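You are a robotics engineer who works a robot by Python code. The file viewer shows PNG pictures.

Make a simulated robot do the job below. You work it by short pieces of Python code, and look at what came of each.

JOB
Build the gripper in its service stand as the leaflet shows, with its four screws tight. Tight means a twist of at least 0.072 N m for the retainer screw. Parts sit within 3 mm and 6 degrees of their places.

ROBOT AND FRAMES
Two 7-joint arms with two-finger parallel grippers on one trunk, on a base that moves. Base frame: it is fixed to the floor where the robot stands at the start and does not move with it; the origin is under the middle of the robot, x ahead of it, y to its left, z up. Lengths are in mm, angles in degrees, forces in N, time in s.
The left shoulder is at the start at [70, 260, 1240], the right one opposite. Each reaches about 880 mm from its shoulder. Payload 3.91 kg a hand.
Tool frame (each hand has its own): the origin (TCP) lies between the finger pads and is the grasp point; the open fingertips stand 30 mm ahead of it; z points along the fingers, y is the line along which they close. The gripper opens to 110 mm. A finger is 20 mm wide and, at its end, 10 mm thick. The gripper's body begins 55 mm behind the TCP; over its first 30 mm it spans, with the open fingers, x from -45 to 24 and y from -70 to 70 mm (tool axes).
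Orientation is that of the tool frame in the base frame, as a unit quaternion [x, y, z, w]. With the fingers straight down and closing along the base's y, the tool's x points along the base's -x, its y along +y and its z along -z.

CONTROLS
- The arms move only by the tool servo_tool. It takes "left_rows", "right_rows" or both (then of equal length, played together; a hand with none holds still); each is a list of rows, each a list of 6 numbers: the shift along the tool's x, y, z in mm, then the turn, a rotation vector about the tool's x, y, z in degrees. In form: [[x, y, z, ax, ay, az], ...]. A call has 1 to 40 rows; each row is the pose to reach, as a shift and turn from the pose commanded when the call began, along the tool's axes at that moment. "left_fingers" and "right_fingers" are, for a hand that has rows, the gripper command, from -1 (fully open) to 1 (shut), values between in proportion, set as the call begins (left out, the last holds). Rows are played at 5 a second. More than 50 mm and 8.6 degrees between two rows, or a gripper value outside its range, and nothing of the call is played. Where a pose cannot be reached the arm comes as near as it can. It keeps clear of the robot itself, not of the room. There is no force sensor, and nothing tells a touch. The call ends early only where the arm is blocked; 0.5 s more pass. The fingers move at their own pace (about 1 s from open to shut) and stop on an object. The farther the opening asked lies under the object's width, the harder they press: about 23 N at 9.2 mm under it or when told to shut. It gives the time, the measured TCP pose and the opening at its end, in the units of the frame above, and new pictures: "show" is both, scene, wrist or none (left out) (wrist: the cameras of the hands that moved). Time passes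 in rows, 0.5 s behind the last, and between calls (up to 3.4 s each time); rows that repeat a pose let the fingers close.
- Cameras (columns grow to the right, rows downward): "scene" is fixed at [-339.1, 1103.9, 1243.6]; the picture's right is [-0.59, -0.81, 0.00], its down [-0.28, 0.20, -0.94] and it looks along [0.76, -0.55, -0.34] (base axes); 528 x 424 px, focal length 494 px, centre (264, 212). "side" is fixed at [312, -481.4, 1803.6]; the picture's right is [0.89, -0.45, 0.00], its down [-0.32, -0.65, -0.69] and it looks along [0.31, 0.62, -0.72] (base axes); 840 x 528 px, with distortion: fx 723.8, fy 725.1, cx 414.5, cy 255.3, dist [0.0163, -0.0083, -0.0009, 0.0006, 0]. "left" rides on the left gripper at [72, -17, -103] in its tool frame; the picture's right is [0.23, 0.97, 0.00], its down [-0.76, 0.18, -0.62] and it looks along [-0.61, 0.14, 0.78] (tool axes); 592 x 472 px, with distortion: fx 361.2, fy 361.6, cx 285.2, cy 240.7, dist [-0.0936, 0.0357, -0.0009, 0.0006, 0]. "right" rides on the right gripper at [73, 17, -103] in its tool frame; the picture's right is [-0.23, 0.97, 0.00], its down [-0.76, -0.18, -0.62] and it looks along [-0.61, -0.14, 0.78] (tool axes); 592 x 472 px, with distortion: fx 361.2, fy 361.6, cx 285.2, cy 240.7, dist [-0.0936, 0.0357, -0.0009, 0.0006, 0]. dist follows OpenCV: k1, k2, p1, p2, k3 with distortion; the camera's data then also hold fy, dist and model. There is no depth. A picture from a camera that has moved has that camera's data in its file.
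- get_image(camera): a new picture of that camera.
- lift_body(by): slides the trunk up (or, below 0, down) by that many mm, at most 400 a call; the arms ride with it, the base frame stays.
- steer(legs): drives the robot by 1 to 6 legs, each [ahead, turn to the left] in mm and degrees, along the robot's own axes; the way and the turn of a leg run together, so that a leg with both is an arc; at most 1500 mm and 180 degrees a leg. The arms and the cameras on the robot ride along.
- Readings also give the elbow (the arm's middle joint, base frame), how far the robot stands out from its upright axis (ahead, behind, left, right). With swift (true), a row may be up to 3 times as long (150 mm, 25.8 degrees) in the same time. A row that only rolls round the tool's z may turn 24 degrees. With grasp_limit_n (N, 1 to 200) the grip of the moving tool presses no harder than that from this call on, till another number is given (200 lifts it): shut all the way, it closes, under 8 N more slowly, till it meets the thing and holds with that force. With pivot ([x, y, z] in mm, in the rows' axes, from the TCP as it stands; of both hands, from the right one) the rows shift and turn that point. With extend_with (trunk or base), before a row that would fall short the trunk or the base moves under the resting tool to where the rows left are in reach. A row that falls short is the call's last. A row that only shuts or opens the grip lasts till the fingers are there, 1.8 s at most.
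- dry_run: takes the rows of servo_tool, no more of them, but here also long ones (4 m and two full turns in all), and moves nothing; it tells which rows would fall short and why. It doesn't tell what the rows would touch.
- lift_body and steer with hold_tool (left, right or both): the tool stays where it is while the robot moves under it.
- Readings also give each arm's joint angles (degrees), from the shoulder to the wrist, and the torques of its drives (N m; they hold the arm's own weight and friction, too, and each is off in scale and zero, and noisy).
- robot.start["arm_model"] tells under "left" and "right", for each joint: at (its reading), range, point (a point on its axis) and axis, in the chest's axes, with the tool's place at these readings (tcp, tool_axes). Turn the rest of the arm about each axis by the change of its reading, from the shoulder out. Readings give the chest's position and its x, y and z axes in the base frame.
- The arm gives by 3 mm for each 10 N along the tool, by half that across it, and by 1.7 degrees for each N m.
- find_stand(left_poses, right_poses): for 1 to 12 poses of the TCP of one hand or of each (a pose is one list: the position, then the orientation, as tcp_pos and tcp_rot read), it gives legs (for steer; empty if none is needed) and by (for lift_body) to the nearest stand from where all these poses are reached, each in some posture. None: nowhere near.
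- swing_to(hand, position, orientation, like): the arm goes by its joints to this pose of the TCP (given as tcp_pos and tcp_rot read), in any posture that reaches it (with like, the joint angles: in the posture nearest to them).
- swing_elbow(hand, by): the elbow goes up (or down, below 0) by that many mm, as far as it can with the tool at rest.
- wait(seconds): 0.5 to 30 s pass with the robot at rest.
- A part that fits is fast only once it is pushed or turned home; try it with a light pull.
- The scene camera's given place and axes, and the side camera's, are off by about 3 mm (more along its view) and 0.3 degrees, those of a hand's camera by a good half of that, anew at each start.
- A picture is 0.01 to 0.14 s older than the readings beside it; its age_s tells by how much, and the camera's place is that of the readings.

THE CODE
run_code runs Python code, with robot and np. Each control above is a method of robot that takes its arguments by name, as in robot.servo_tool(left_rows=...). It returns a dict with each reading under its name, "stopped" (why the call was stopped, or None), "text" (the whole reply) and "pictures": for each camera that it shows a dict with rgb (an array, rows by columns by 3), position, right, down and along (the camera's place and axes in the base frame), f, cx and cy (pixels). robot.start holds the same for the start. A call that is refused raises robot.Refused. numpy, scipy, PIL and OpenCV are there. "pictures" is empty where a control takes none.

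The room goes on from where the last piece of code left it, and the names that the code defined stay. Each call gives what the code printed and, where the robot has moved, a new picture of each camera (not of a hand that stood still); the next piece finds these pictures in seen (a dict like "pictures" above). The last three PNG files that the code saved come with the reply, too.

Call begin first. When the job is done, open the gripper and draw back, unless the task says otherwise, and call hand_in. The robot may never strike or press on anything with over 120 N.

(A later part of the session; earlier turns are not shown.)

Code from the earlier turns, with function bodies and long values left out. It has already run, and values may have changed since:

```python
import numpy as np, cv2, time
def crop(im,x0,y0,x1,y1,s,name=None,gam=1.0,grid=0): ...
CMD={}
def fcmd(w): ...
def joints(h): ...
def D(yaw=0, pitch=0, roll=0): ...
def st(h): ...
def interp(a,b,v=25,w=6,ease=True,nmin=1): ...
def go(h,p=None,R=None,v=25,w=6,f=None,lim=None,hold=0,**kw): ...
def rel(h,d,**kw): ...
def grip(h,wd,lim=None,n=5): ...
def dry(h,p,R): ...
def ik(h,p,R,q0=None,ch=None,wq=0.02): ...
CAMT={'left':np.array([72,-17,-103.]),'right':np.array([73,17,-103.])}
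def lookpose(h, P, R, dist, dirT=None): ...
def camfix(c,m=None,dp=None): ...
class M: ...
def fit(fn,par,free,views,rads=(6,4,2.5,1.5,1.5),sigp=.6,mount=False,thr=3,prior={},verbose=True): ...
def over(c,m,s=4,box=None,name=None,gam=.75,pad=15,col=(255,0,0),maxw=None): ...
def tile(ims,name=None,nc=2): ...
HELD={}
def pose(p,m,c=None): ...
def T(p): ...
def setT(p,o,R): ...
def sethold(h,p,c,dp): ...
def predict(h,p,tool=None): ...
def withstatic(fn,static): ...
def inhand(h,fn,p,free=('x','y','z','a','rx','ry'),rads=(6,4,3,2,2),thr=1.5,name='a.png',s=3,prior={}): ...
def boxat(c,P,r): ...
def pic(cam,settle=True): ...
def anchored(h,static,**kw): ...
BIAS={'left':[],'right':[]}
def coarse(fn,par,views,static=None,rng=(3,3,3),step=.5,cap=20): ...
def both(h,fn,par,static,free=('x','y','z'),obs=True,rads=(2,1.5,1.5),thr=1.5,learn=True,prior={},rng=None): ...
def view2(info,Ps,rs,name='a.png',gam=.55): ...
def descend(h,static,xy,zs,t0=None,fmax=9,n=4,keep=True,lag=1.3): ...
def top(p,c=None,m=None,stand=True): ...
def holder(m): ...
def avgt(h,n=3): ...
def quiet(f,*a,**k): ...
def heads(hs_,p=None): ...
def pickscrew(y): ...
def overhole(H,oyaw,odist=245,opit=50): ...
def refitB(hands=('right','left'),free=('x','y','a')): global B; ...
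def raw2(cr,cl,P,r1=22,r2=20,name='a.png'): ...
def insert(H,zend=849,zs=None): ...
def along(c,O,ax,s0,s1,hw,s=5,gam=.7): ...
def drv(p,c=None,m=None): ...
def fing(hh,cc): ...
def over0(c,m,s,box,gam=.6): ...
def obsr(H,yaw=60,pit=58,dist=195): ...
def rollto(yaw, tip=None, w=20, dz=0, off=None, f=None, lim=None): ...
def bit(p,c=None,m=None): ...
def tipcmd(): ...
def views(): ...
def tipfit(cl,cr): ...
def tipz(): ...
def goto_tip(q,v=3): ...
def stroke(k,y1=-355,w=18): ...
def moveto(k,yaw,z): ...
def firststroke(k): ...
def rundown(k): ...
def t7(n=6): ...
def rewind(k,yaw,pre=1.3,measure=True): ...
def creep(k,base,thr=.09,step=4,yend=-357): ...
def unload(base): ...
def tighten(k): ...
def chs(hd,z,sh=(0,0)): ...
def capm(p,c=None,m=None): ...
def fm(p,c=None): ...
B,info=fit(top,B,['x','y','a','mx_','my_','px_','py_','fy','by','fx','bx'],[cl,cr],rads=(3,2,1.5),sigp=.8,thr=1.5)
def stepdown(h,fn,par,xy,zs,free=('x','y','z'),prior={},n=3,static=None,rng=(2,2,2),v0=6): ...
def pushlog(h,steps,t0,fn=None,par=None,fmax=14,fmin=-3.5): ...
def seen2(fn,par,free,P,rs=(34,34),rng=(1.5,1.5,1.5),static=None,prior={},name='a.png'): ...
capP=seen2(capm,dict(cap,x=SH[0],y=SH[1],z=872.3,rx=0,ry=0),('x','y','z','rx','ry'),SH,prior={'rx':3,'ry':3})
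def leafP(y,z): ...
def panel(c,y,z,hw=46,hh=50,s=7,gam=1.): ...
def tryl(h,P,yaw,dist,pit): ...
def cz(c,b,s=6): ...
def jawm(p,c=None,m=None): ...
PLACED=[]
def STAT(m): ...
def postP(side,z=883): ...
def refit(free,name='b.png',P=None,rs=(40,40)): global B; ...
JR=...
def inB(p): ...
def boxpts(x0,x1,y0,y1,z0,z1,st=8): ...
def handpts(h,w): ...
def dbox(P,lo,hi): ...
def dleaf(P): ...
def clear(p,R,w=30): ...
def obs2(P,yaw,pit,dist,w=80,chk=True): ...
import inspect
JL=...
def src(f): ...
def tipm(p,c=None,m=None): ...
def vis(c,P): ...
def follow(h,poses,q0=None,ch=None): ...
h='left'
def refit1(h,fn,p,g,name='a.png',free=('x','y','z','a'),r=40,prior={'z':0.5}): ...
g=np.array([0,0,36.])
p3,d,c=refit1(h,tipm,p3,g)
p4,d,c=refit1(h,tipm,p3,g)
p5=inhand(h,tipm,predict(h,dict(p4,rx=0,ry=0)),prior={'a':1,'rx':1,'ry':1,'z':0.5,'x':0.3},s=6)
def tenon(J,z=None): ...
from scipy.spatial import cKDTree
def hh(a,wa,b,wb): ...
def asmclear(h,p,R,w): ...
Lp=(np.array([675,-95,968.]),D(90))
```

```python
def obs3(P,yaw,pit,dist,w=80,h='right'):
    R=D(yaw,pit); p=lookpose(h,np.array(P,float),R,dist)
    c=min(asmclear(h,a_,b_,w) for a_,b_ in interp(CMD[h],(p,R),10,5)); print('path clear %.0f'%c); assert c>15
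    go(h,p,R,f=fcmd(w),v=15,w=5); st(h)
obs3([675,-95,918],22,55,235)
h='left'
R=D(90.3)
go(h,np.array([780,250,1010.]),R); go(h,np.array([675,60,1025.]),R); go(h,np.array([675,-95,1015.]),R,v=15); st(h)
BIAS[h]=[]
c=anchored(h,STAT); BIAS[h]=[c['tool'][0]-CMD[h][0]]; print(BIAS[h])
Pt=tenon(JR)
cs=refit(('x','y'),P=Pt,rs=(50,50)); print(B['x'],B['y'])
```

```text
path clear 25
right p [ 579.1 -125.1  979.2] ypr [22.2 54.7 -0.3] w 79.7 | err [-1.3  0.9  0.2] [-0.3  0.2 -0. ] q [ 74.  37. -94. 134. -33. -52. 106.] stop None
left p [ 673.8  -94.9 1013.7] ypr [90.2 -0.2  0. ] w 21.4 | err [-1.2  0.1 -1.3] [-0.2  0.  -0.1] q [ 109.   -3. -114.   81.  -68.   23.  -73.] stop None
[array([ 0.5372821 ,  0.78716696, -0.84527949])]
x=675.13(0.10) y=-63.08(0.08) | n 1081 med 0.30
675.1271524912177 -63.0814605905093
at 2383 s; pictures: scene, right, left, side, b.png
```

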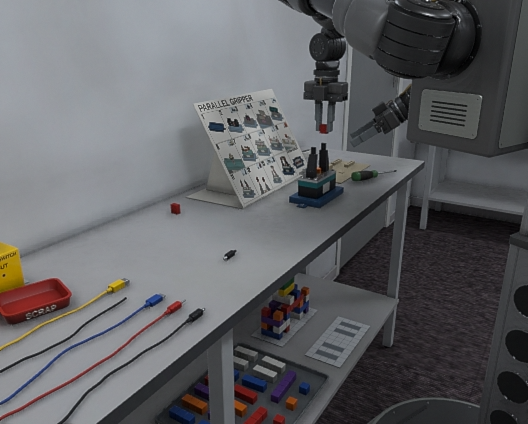

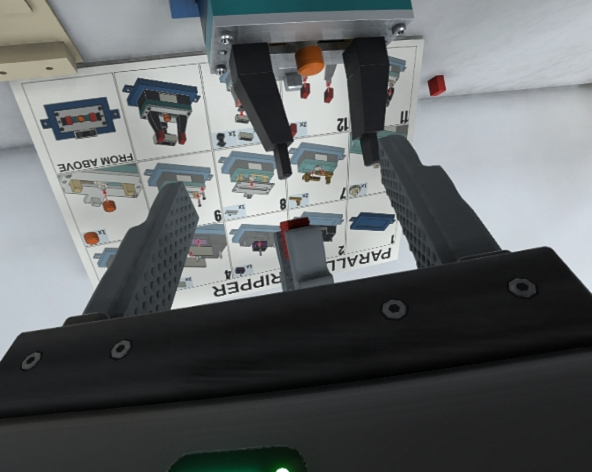

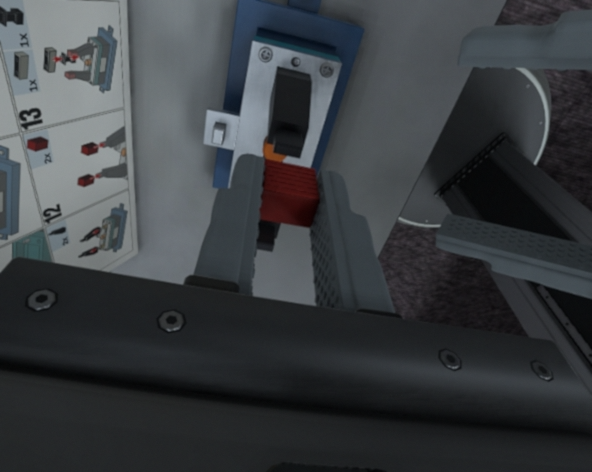

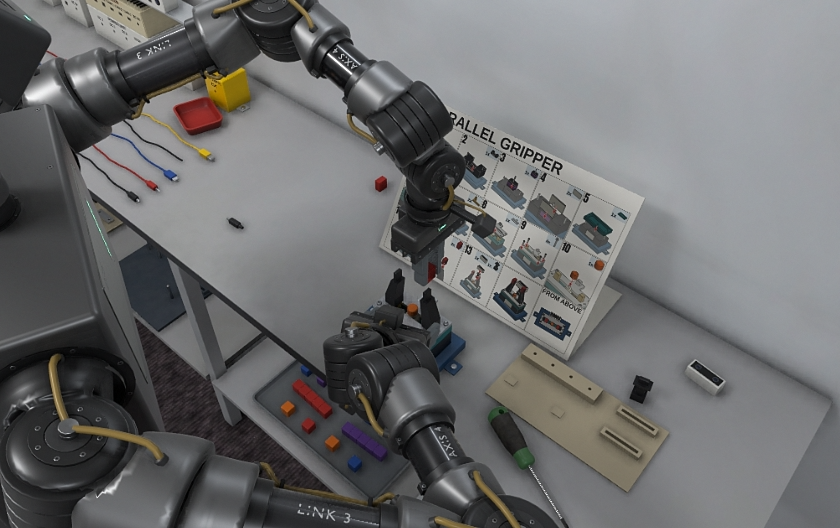

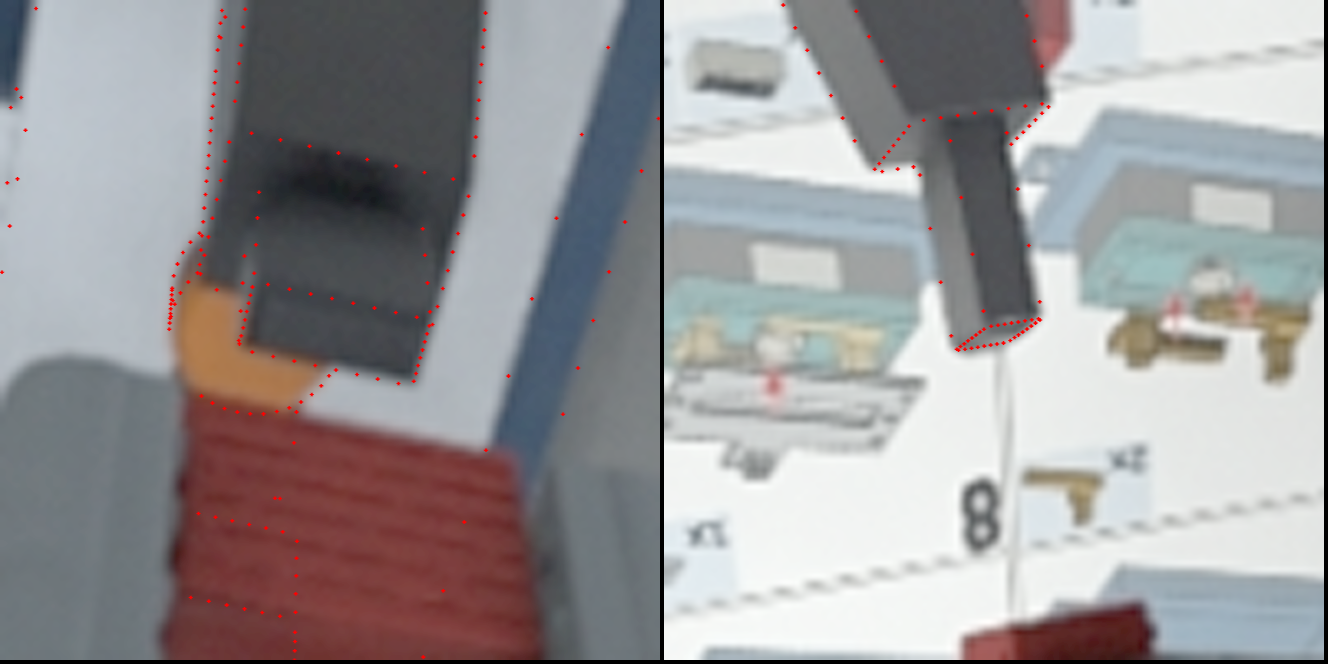

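```python
p,info=stepdown(h,tipm,dict(p5,rx=0,ry=0),Pt,[964,957,953],free=('x','y','z'))
info['m']=withstatic(tipm,STAT)(p)
view2(info,[Pt+[0,0,5]]*2,(50,36))
```

```text
err [ 3.26 -0.73  1.64] a 0.23 tilt -0.29 -0.17 held [-0.45 -2.82 35.91] bias [0.87 0.47 0.09]
   err [ 0.81 -0.32  0.65] a 0.22 tilt -0.29 0.06 held [-0.53 -2.65 36.09] bias [1.72 0.42 0.45]
   err [-1.13 -0.65  0.57] a 0.26 tilt -0.26 0.04 held [-0.41 -2.02 35.92] bias [0.65 0.16 0.39]
at 2390 s; pictures: scene, left, side, a.png
```

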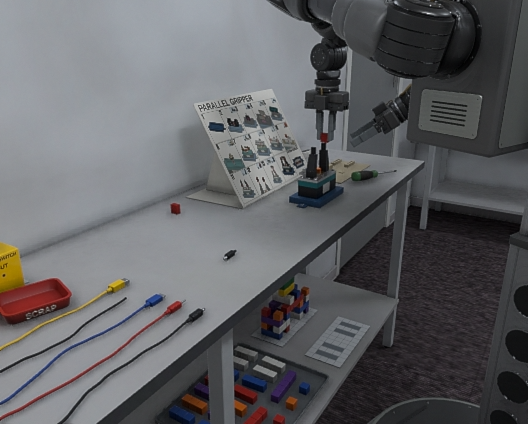

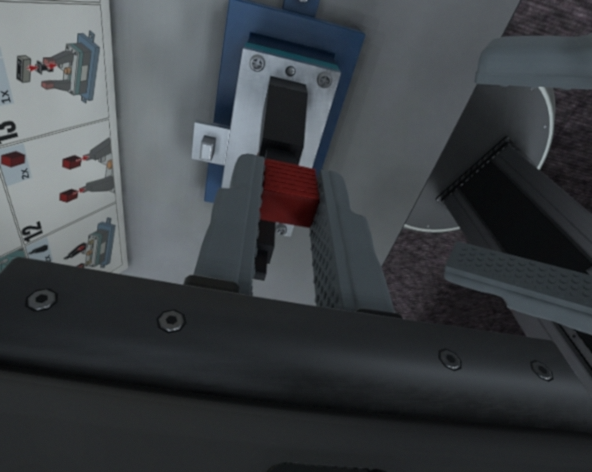

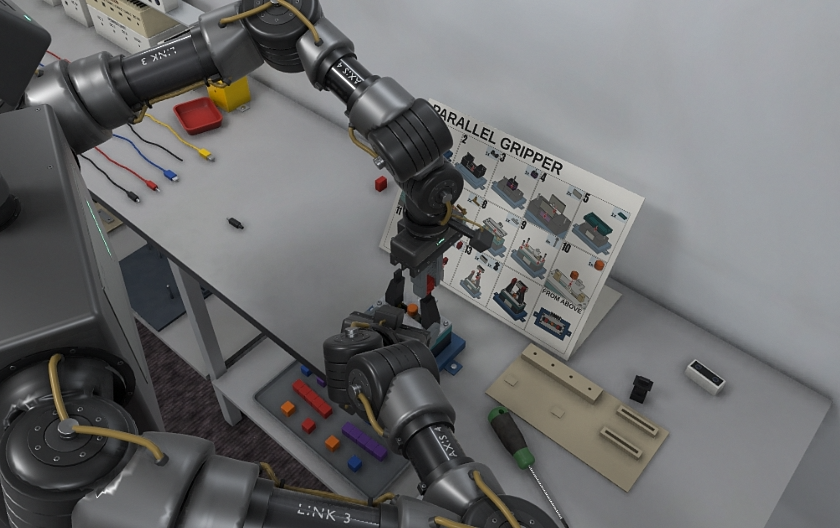

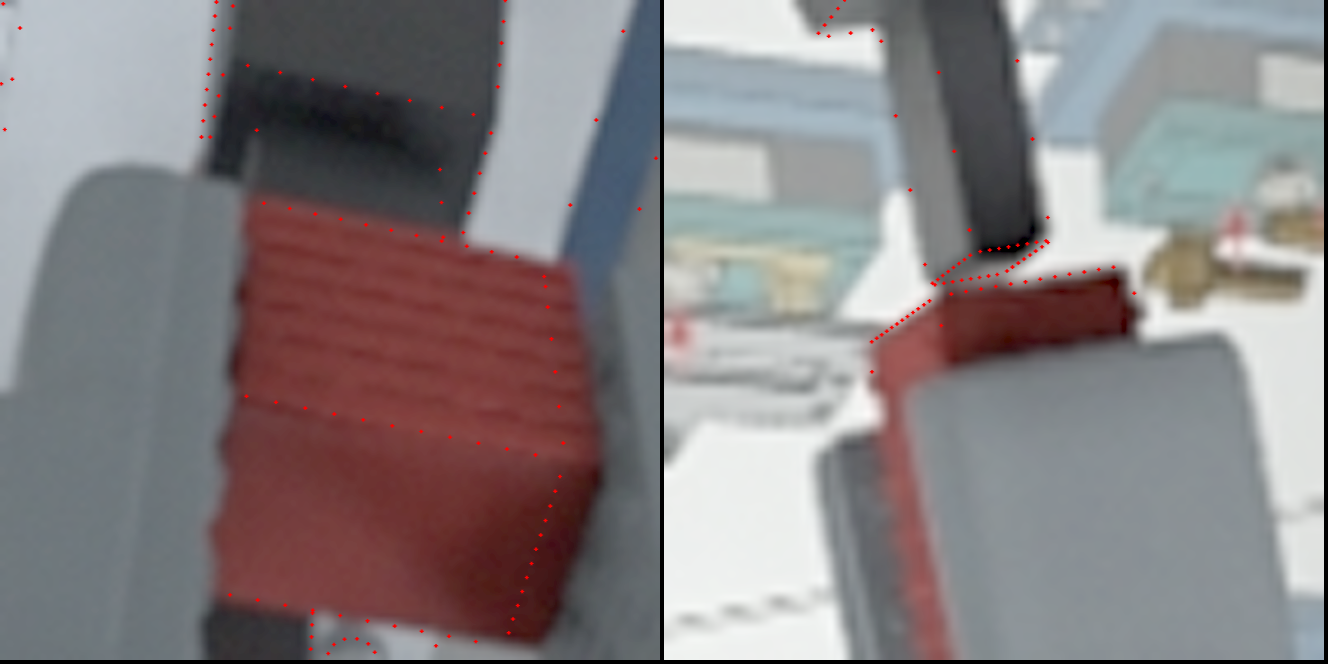

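```python
HELD[h]=(np.array([-0.6,0.1,36.3]),HELD[h][1])
p,info=stepdown(h,tipm,dict(p5,rx=0,ry=0),Pt,[954,953],free=('y','z'),rng=None,v0=2)
info['m']=withstatic(tipm,STAT)(p)
view2(info,[Pt+[0,0,5]]*2,(50,36))
```

```text
err [-0.64 -0.65  0.47] a 0.26 tilt -0.39 0.04 held [-0.24  0.1  35.74] bias [0.46 0.3  0.22]
   err [-0.61 -1.09  0.37] a 0.27 tilt -0.25 -0.02 held [-0.19  0.11 35.68] bias [ 0.34 -0.6   0.67]
at 2393 s; pictures: scene, side, a.png
```

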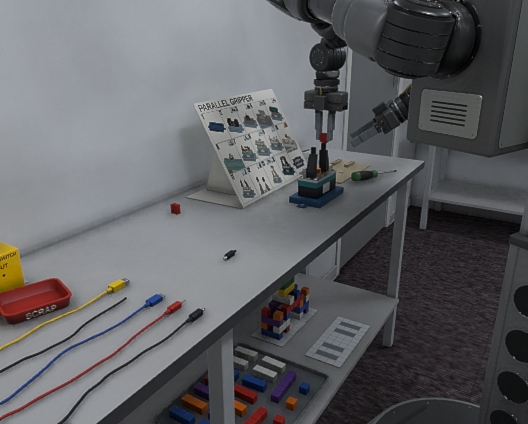

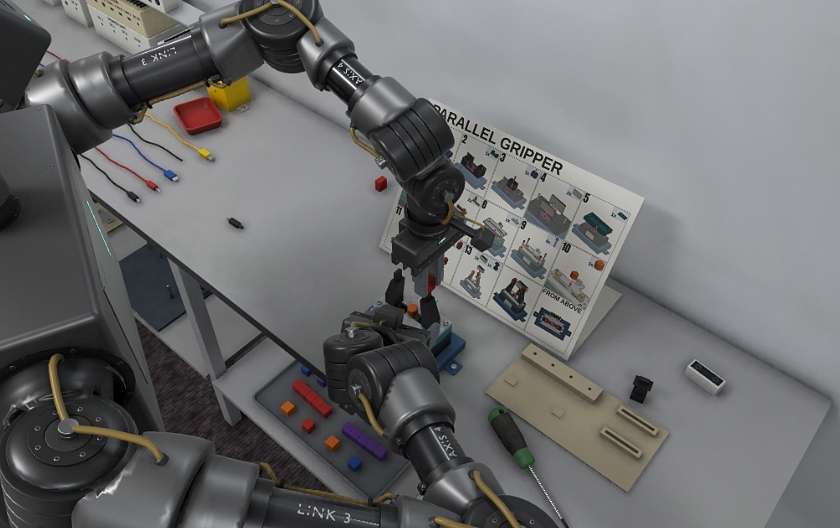

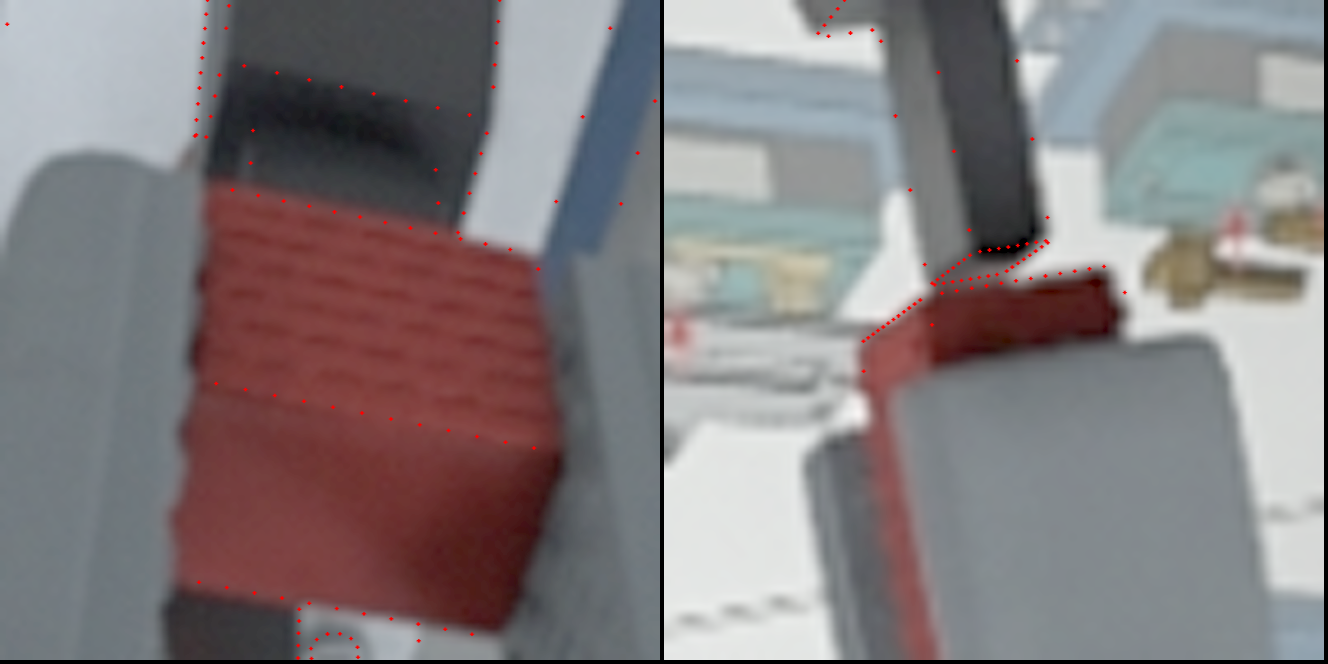

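```python
p,info=stepdown(h,tipm,dict(p5,rx=0,ry=0),Pt+[0.2,0,0],[952.5,952],free=('y','z'),rng=None,v0=2,n=2)
t0=avgt(h,3)
ok,q,c=descend(h,STAT,Pt+[0.2,0,0],[950.5,949,947.5,945.5],t0,fmax=5,n=3)
print(ok); raw2(pic('right'),pic('left'),Pt,30,45)
```

```text
err [ 0.62  0.7  -0.76] a 0.24 tilt -0.37 0.02 held [-0.28  0.11 35.82] bias [ 1.04  0.72 -0.21]
   err [-0.12 -0.12 -0.39] a 0.27 tilt -0.29 -0.02 held [-0.29  0.11 35.81] bias [ 0.56  0.12 -0.16]
  z 950.5 err [ 0.01 -0.36  0.94] F [0.5 0.4 0.7]
  z 949.0 err [-0.07 -0.26  1.61] F [0.  1.  4.1]
False
at 2401 s; pictures: scene, left, side, a.png
```

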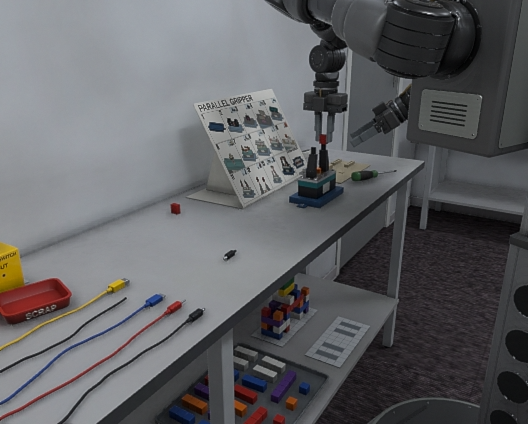

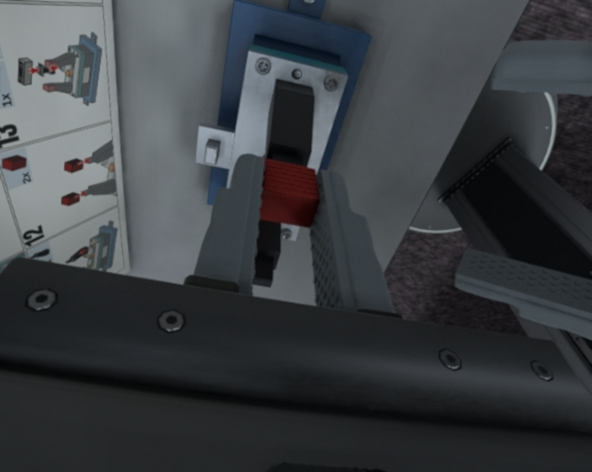

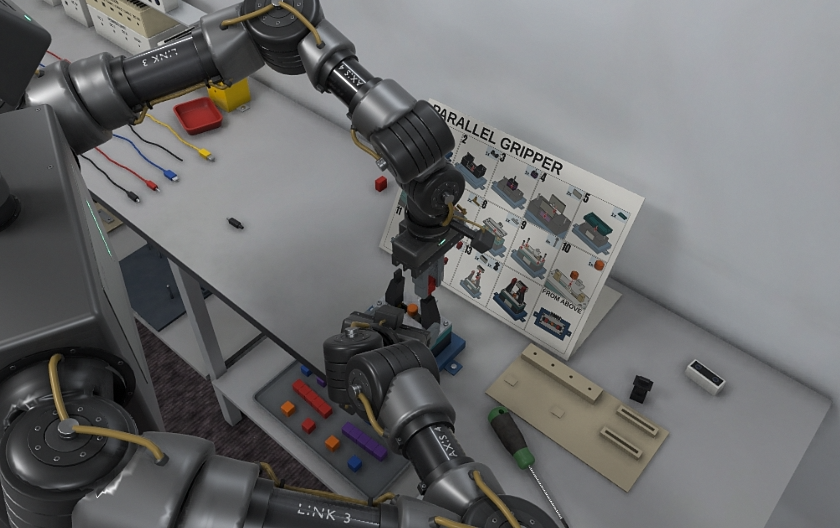

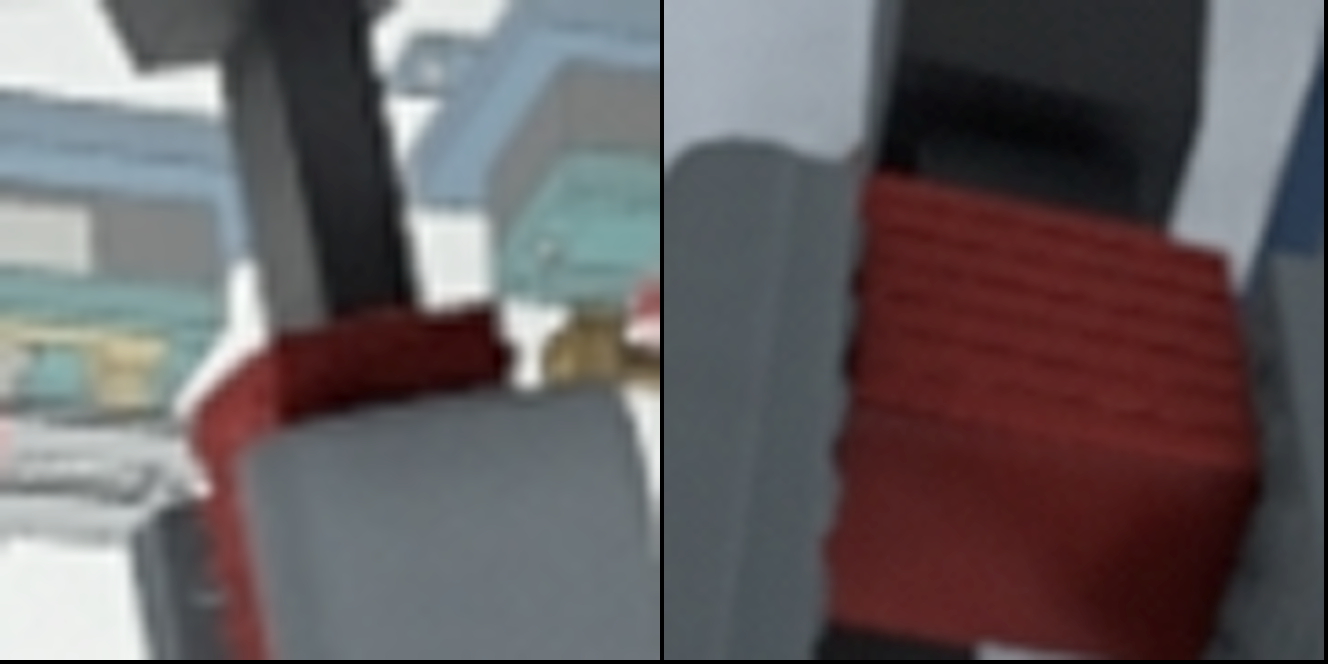

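```python
p,info=quiet(both,h,tipm,dict(p5,rx=0,ry=0),STAT,free=('y','z'),rads=(2.5,2,1.5),learn=False); print((T(p)[0]-Pt).round(2))
rel(h,[0,0,6],v=2); rel(h,[0,0,40],v=12)
from scipy.spatial.transform import Rotation as Rot
def Ry_(a): return Rot.from_euler('y',a,degrees=True).as_matrix()
for ang in (30,40,50):
    R=Ry_(ang)@D(90.3); pz=np.array([668,-95,998.])-R@HELD[h][0]
    follow(h,[(pz,R)]); print(ang,dry(h,pz,R),'leaf',dleaf(pz+handpts(h,22)@R.T),'asm',asmclear(h,pz,R,22),'hh',hh((pz,R),22,CMD['right'],80))
```

```text
[ 0.27 -0.33 -1.42]
   [ 686.  -95. 1029.] [ 106.  -10. -131.   52.  -65.   69.  -93.] err 0.01
30 every row is in reach leaf 142.36406092685706 asm 33.600347564149054 hh 69.90798705002628
   [ 691.  -95. 1025.] [ 103.  -13. -144.   43.  -54.   88.  -91.] err 0.01
40 every row is in reach leaf 116.61770974196492 asm 29.03251442881363 hh 72.63011294903848
   [ 696.  -95. 1021.] [  99.  -10. -146.   40.  -28.   98.  -69.] err 0.03
50 every row is in reach leaf 76.77175544871747 asm 24.80010168569354 hh 74.31439103975495
at 2405 s; pictures: scene, left, side
```

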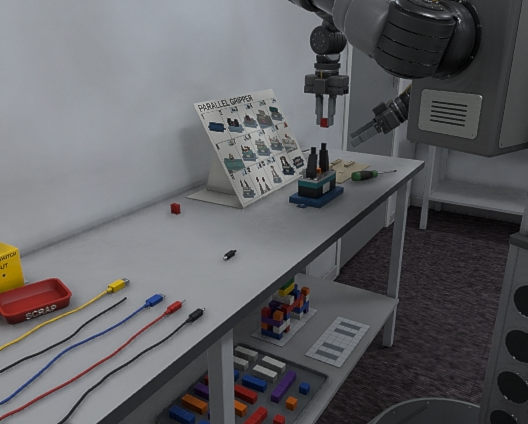

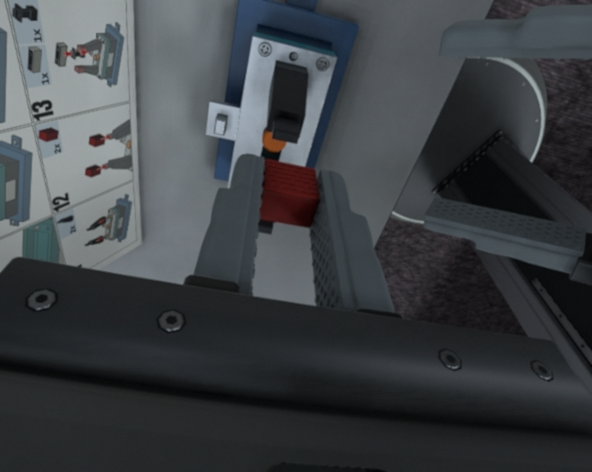

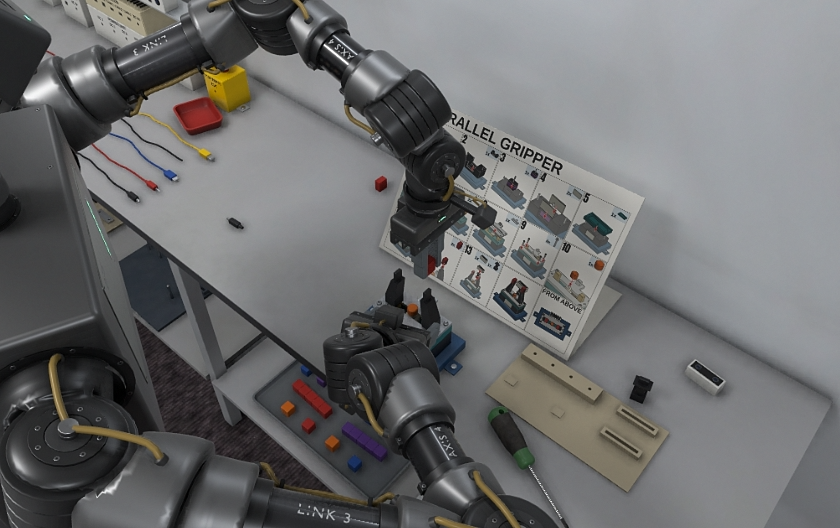

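```python
R=Ry_(40)@D(90.3); pz=np.array([645,-108,1003.])-R@HELD[h][0]
print('hh',min(hh(a_,22,CMD['right'],80) for a_ in interp(CMD[h],(pz,R),10,5)),min(asmclear(h,*a_,22) for a_ in interp(CMD[h],(pz,R),10,5)))
go(h,pz,R,v=12,w=5); st(h)
cr=pic('right'); cl=pic('left')
o=cl['tool'][0]+cl['tool'][1]@HELD[h][0]
crop(cr,*boxat(camfix(cr),o,32),14,name='a.png',gam=.6);
```

```text
hh 56.42854755442155 33.65383376117347
left p [ 668.7 -107.9 1031. ] ypr [90.2  0.1 40.1] w 21.4 | err [0.6 0.4 0.6] [-0.1  0.1 -0.1] q [ 104.  -14. -139.   45.  -60.   85.  -93.] stop None
at 2408 s; pictures: scene, left, side, a.png
```

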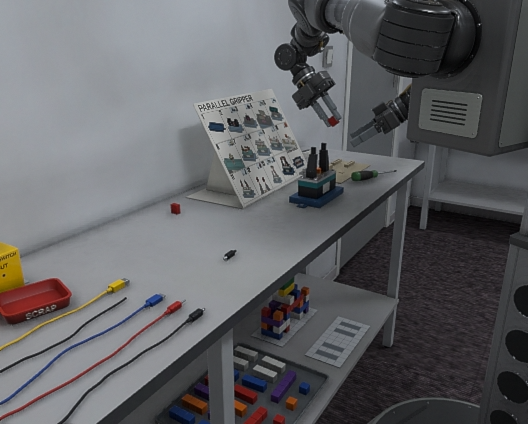

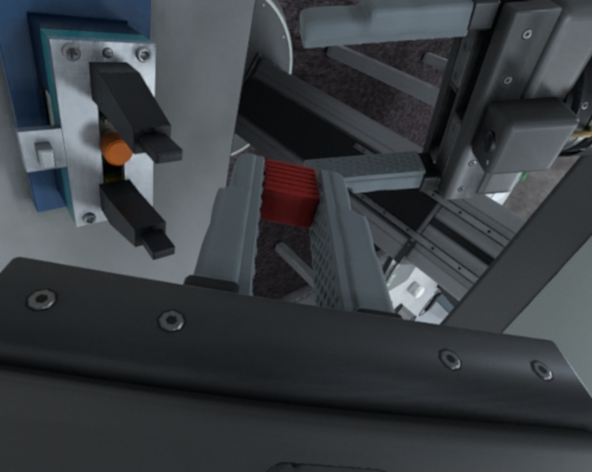

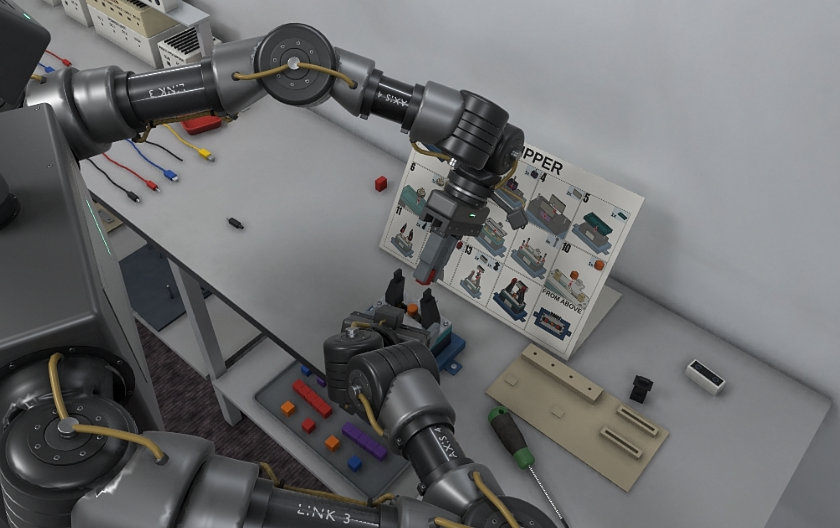

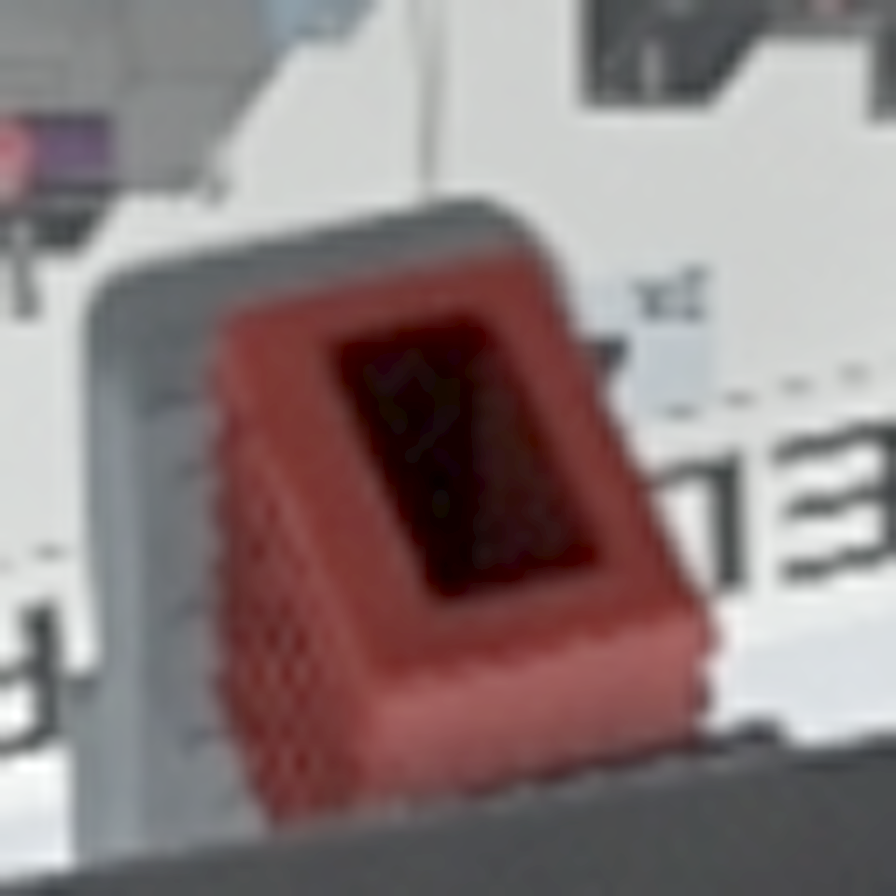

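```python
o=cl['tool'][0]+cl['tool'][1]@HELD[h][0]; Ro=cl['tool'][1]@HELD[h][1]
def sockm(p,c=None,m=None):
    m=m or M(); setT(m,o+Ro@np.array([p['u'],p['v'],p['w']]),Ro@Rot.from_euler('xyz',[p['ru'],p['rv'],p['rw']],degrees=True).as_matrix()) if False else None
    return m
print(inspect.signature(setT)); 
pt=predict(h,dict(p5,rx=0,ry=0),cl['tool']); print(pt)
def tips(p,c=None,m=None):
    m=tipm(p,c,m); m.rect(p['ox']-p['sx'],p['ox']+p['sx'],p['oy']-p['sy'],p['oy']+p['sy'],-0.01,12); return m
pt.update(ox=0,oy=0,sx=7.6,sy=3.6)
crr=dict(cr); crr['hands']={}
q0=coarse(tips,pt,[crr],None,(4,4,4))
q,info=fit(tips,q0,['x','y','z','ox','oy','sx','sy','hy'],[crr],rads=(2.5,2,1.5),thr=1.5,sigp=.05,prior={'x':1})
over(info['cams'][0],tips(q),s=14,box=boxat(camfix(cr),o,32),name='a.png');
```

```text
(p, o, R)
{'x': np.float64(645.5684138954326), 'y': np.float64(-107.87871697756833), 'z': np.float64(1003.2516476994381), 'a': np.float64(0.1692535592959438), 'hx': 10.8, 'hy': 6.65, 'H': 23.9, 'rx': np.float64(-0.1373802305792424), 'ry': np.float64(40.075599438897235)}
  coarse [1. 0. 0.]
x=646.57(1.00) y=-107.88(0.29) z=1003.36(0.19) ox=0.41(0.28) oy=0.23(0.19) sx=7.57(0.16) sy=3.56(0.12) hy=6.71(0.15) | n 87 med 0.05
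at 2408 s; pictures: a.png
```

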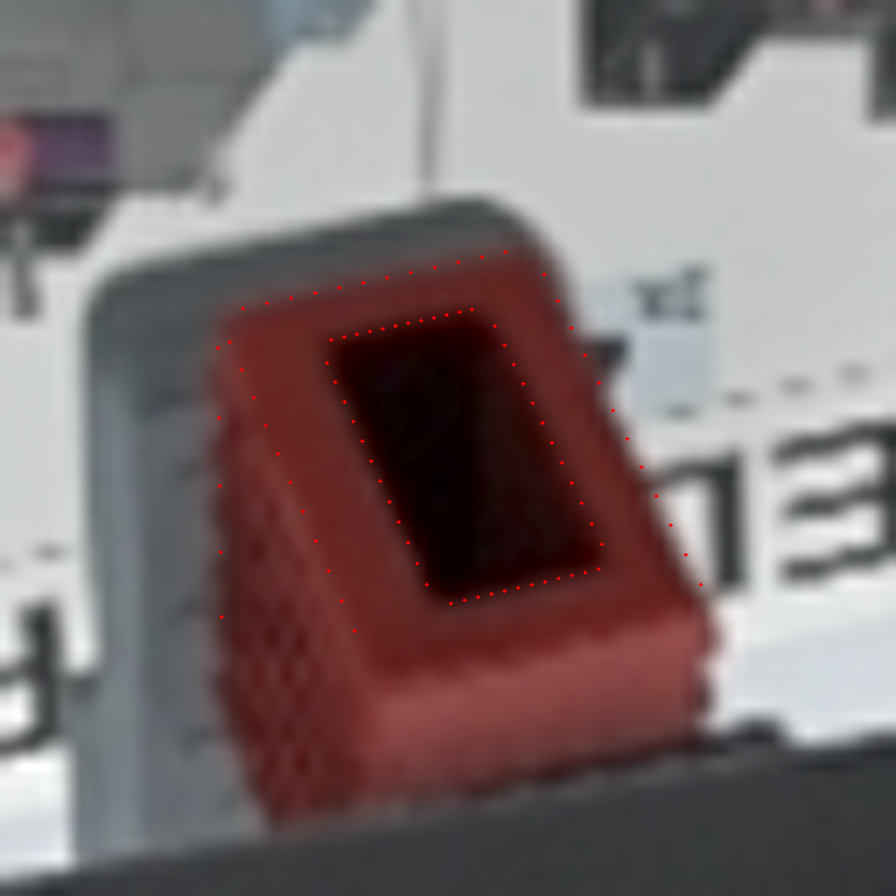

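```python
V=[anchored('left',STAT),anchored('right',STAT)]
go(h,np.array([675,-80,1020.]),D(90.3),v=12,w=5); V.append(anchored('left',STAT))
go(h,np.array([675,-88,1003.]),D(90.3),v=8,w=5); V.append(anchored('left',STAT))
def tenm(p,c=None,m=None):
    m=m or M(); pose(p,m); m.box(-p['na'],p['na'],-p['nb'],p['nb'],-19,0,n=14,bottom=False); return m
def STATn(m):
    top(dict(B,nohub=1),None,m); capm(capP,None,m)
    for fn,p in PLACED: fn(dict(p,notenon=1) if p is JR else p,None,m)
tp=dict(x=Pt[0],y=Pt[1],z=Pt[2],a=0.35,na=6.71,nb=2.75)
F_=withstatic(tenm,STATn)
tq,info=fit(F_,tp,['x','y','z','a','na','nb'],V,rads=(2.5,2,1.5),thr=1.5,sigp=.3,prior={'a':2})
print(Pt)
tile([over(c,F_(tq),s=9,box=boxat(c,Pt-[0,0,8],30),gam=.55) for c in info['cams']],'a.png')
```

```text
x=674.96(0.07) y=-94.94(0.09) z=950.67(0.15) a=0.80(0.71) na=6.82(0.05) nb=2.82(0.06) | n 2321 med 0.29
[675.17178607 -94.49129372 950.47627677]
at 2414 s; pictures: scene, left, side, a.png
```

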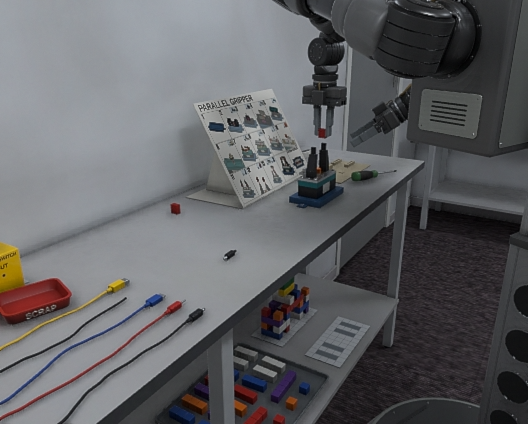

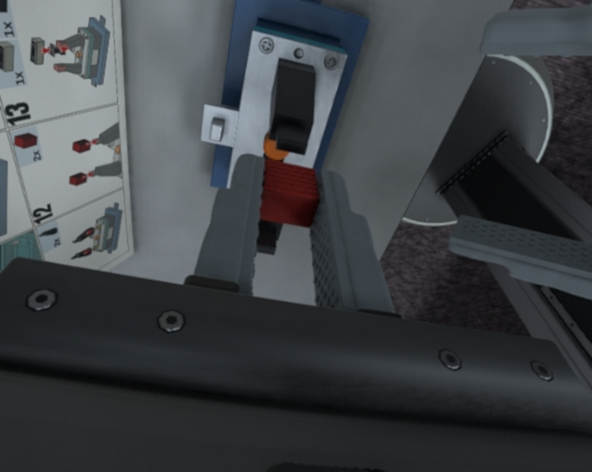

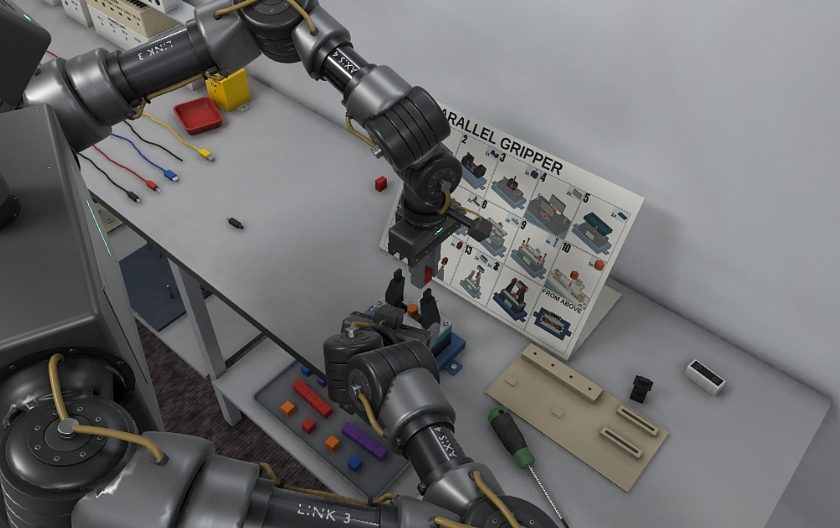

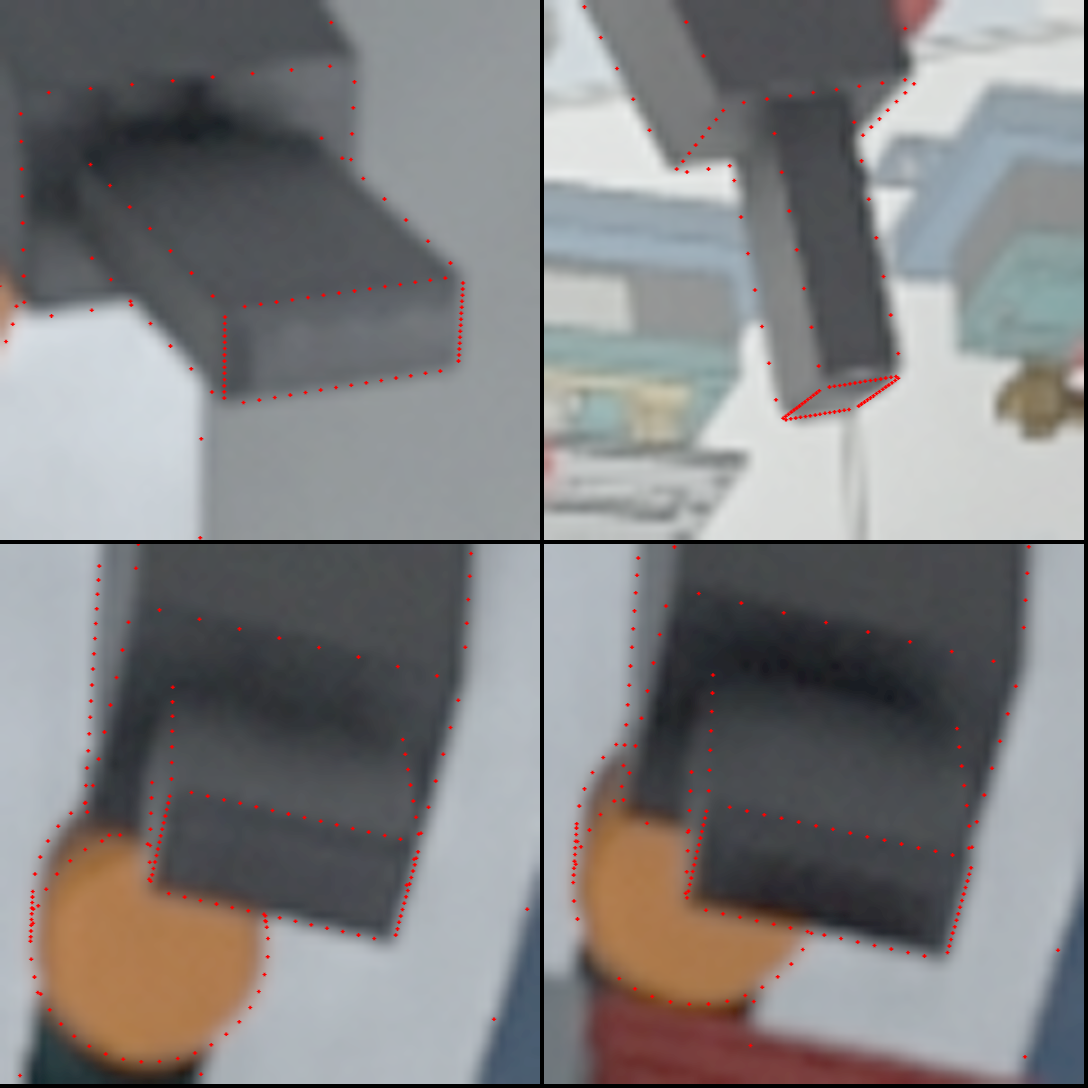

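```python
Pt=np.array([tq['x'],tq['y'],tq['z']]); TQ=tq
def STAT2(m):
    STATn(m); tenm(TQ,None,m)
p,info=stepdown(h,tipm,dict(p5,rx=0,ry=0),Pt,[958,954,952.5],free=('y','z'),rng=None,v0=4,n=2,static=STAT2)
F_=withstatic(tipm,STAT2)
tile([over(c,F_(p),s=s_,box=boxat(c,Pt+[0,0,4],r_),gam=.55) for c,s_,r_ in zip(info['cams'],(8,12),(42,28))],'a.png')
```

```text
err [ 0.09  0.6  -0.73] a 0.40 tilt -0.06 0.32 held [-0.5   0.11 36.14] bias [0.88 0.43 0.04]
   err [0.27 0.14 0.57] a 0.31 tilt 0.01 0.29 held [-0.43  0.11 35.99] bias [1.22 0.38 0.96]
   err [-1.15 -0.52  0.38] a 0.37 tilt -0.05 0.30 held [-0.24  0.1  35.75] bias [0.08 0.14 0.56]
at 2420 s; pictures: scene, left, side, a.png
```

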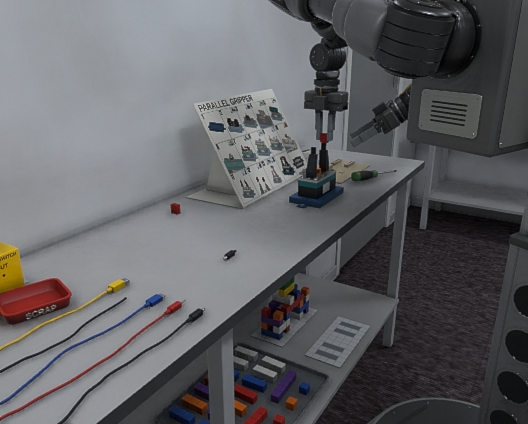

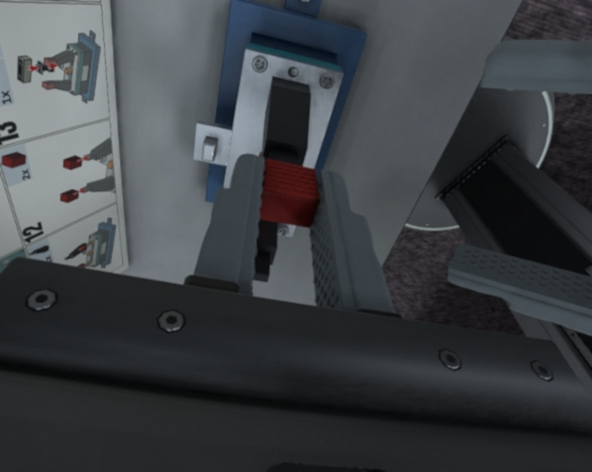

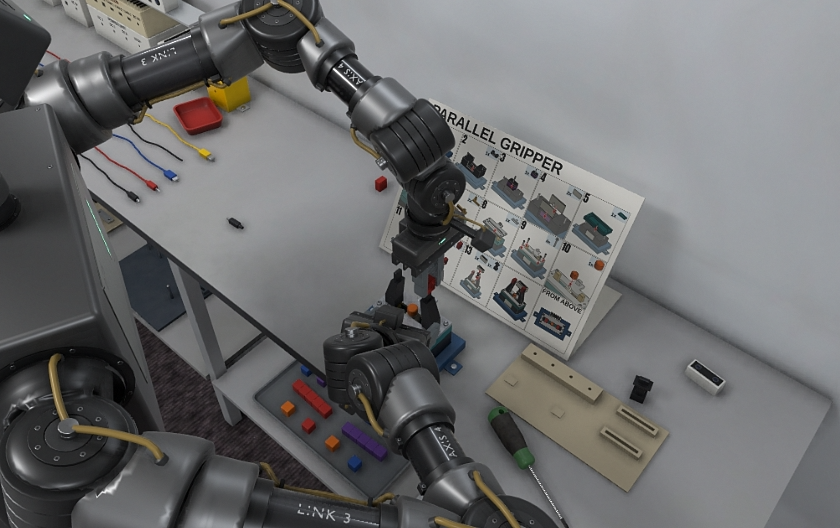

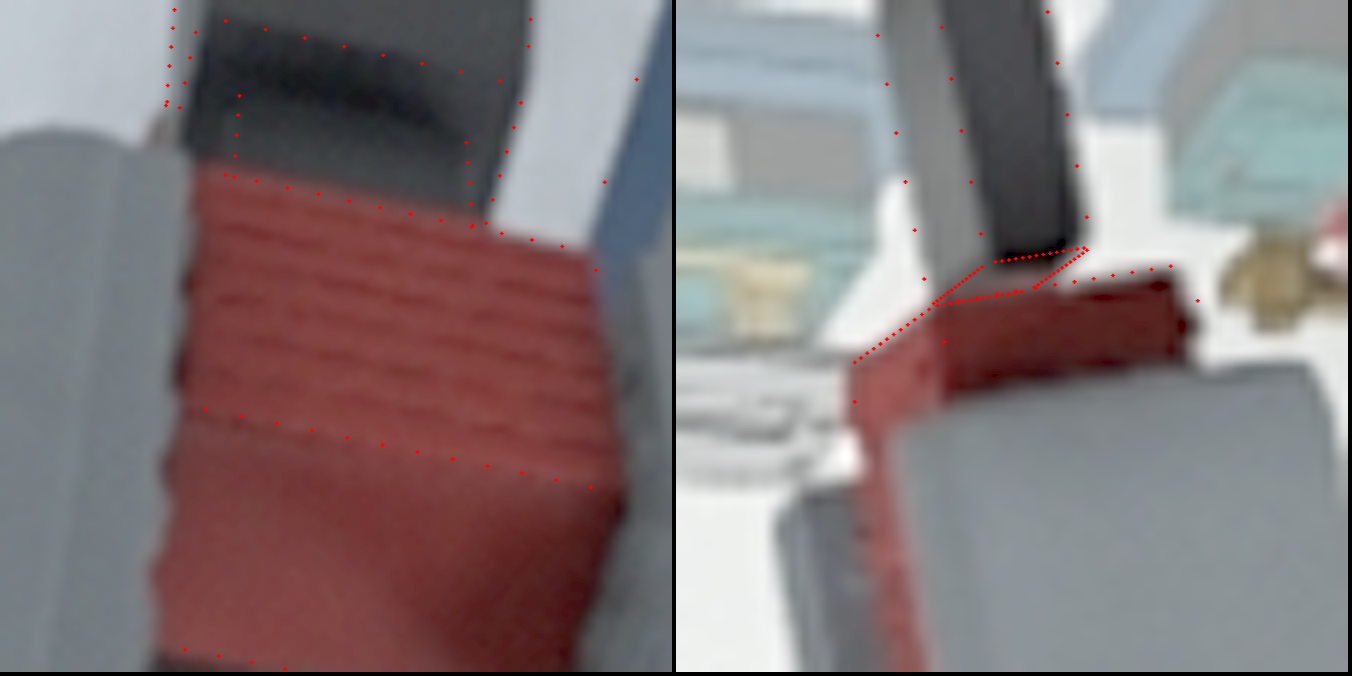

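```python
Pa=Pt+[0.1,0.3,0]
p,info=stepdown(h,tipm,dict(p5,rx=0,ry=0),Pa,[952.3,952],free=('y','z'),rng=None,v0=2,n=3,static=STAT2)
t0=avgt(h,3)
ok,q,c=descend(h,STAT2,Pa,[951,949.5,948,946],t0,fmax=5,n=3,lag=1.8)
print(ok); raw2(pic('right'),pic('left'),Pt,30,45)
```

```text
err [-0.47  0.26 -0.08] a 0.30 tilt -0.05 0.25 held [-0.4   0.1  35.99] bias [0.42 0.6  0.47]
   err [-0.43  0.01 -0.02] a 0.29 tilt -0.04 0.25 held [-0.4   0.11 36.  ] bias [0.31 0.41 0.64]
  z 951.0 err [ 0.56  0.14 -0.16] F [-0.7  0.3  1.9]
  z 949.5 err [ 0.53  0.01 -0.82] F [-0.   1.   5.1]
False
at 2427 s; pictures: scene, left, side, a.png
```

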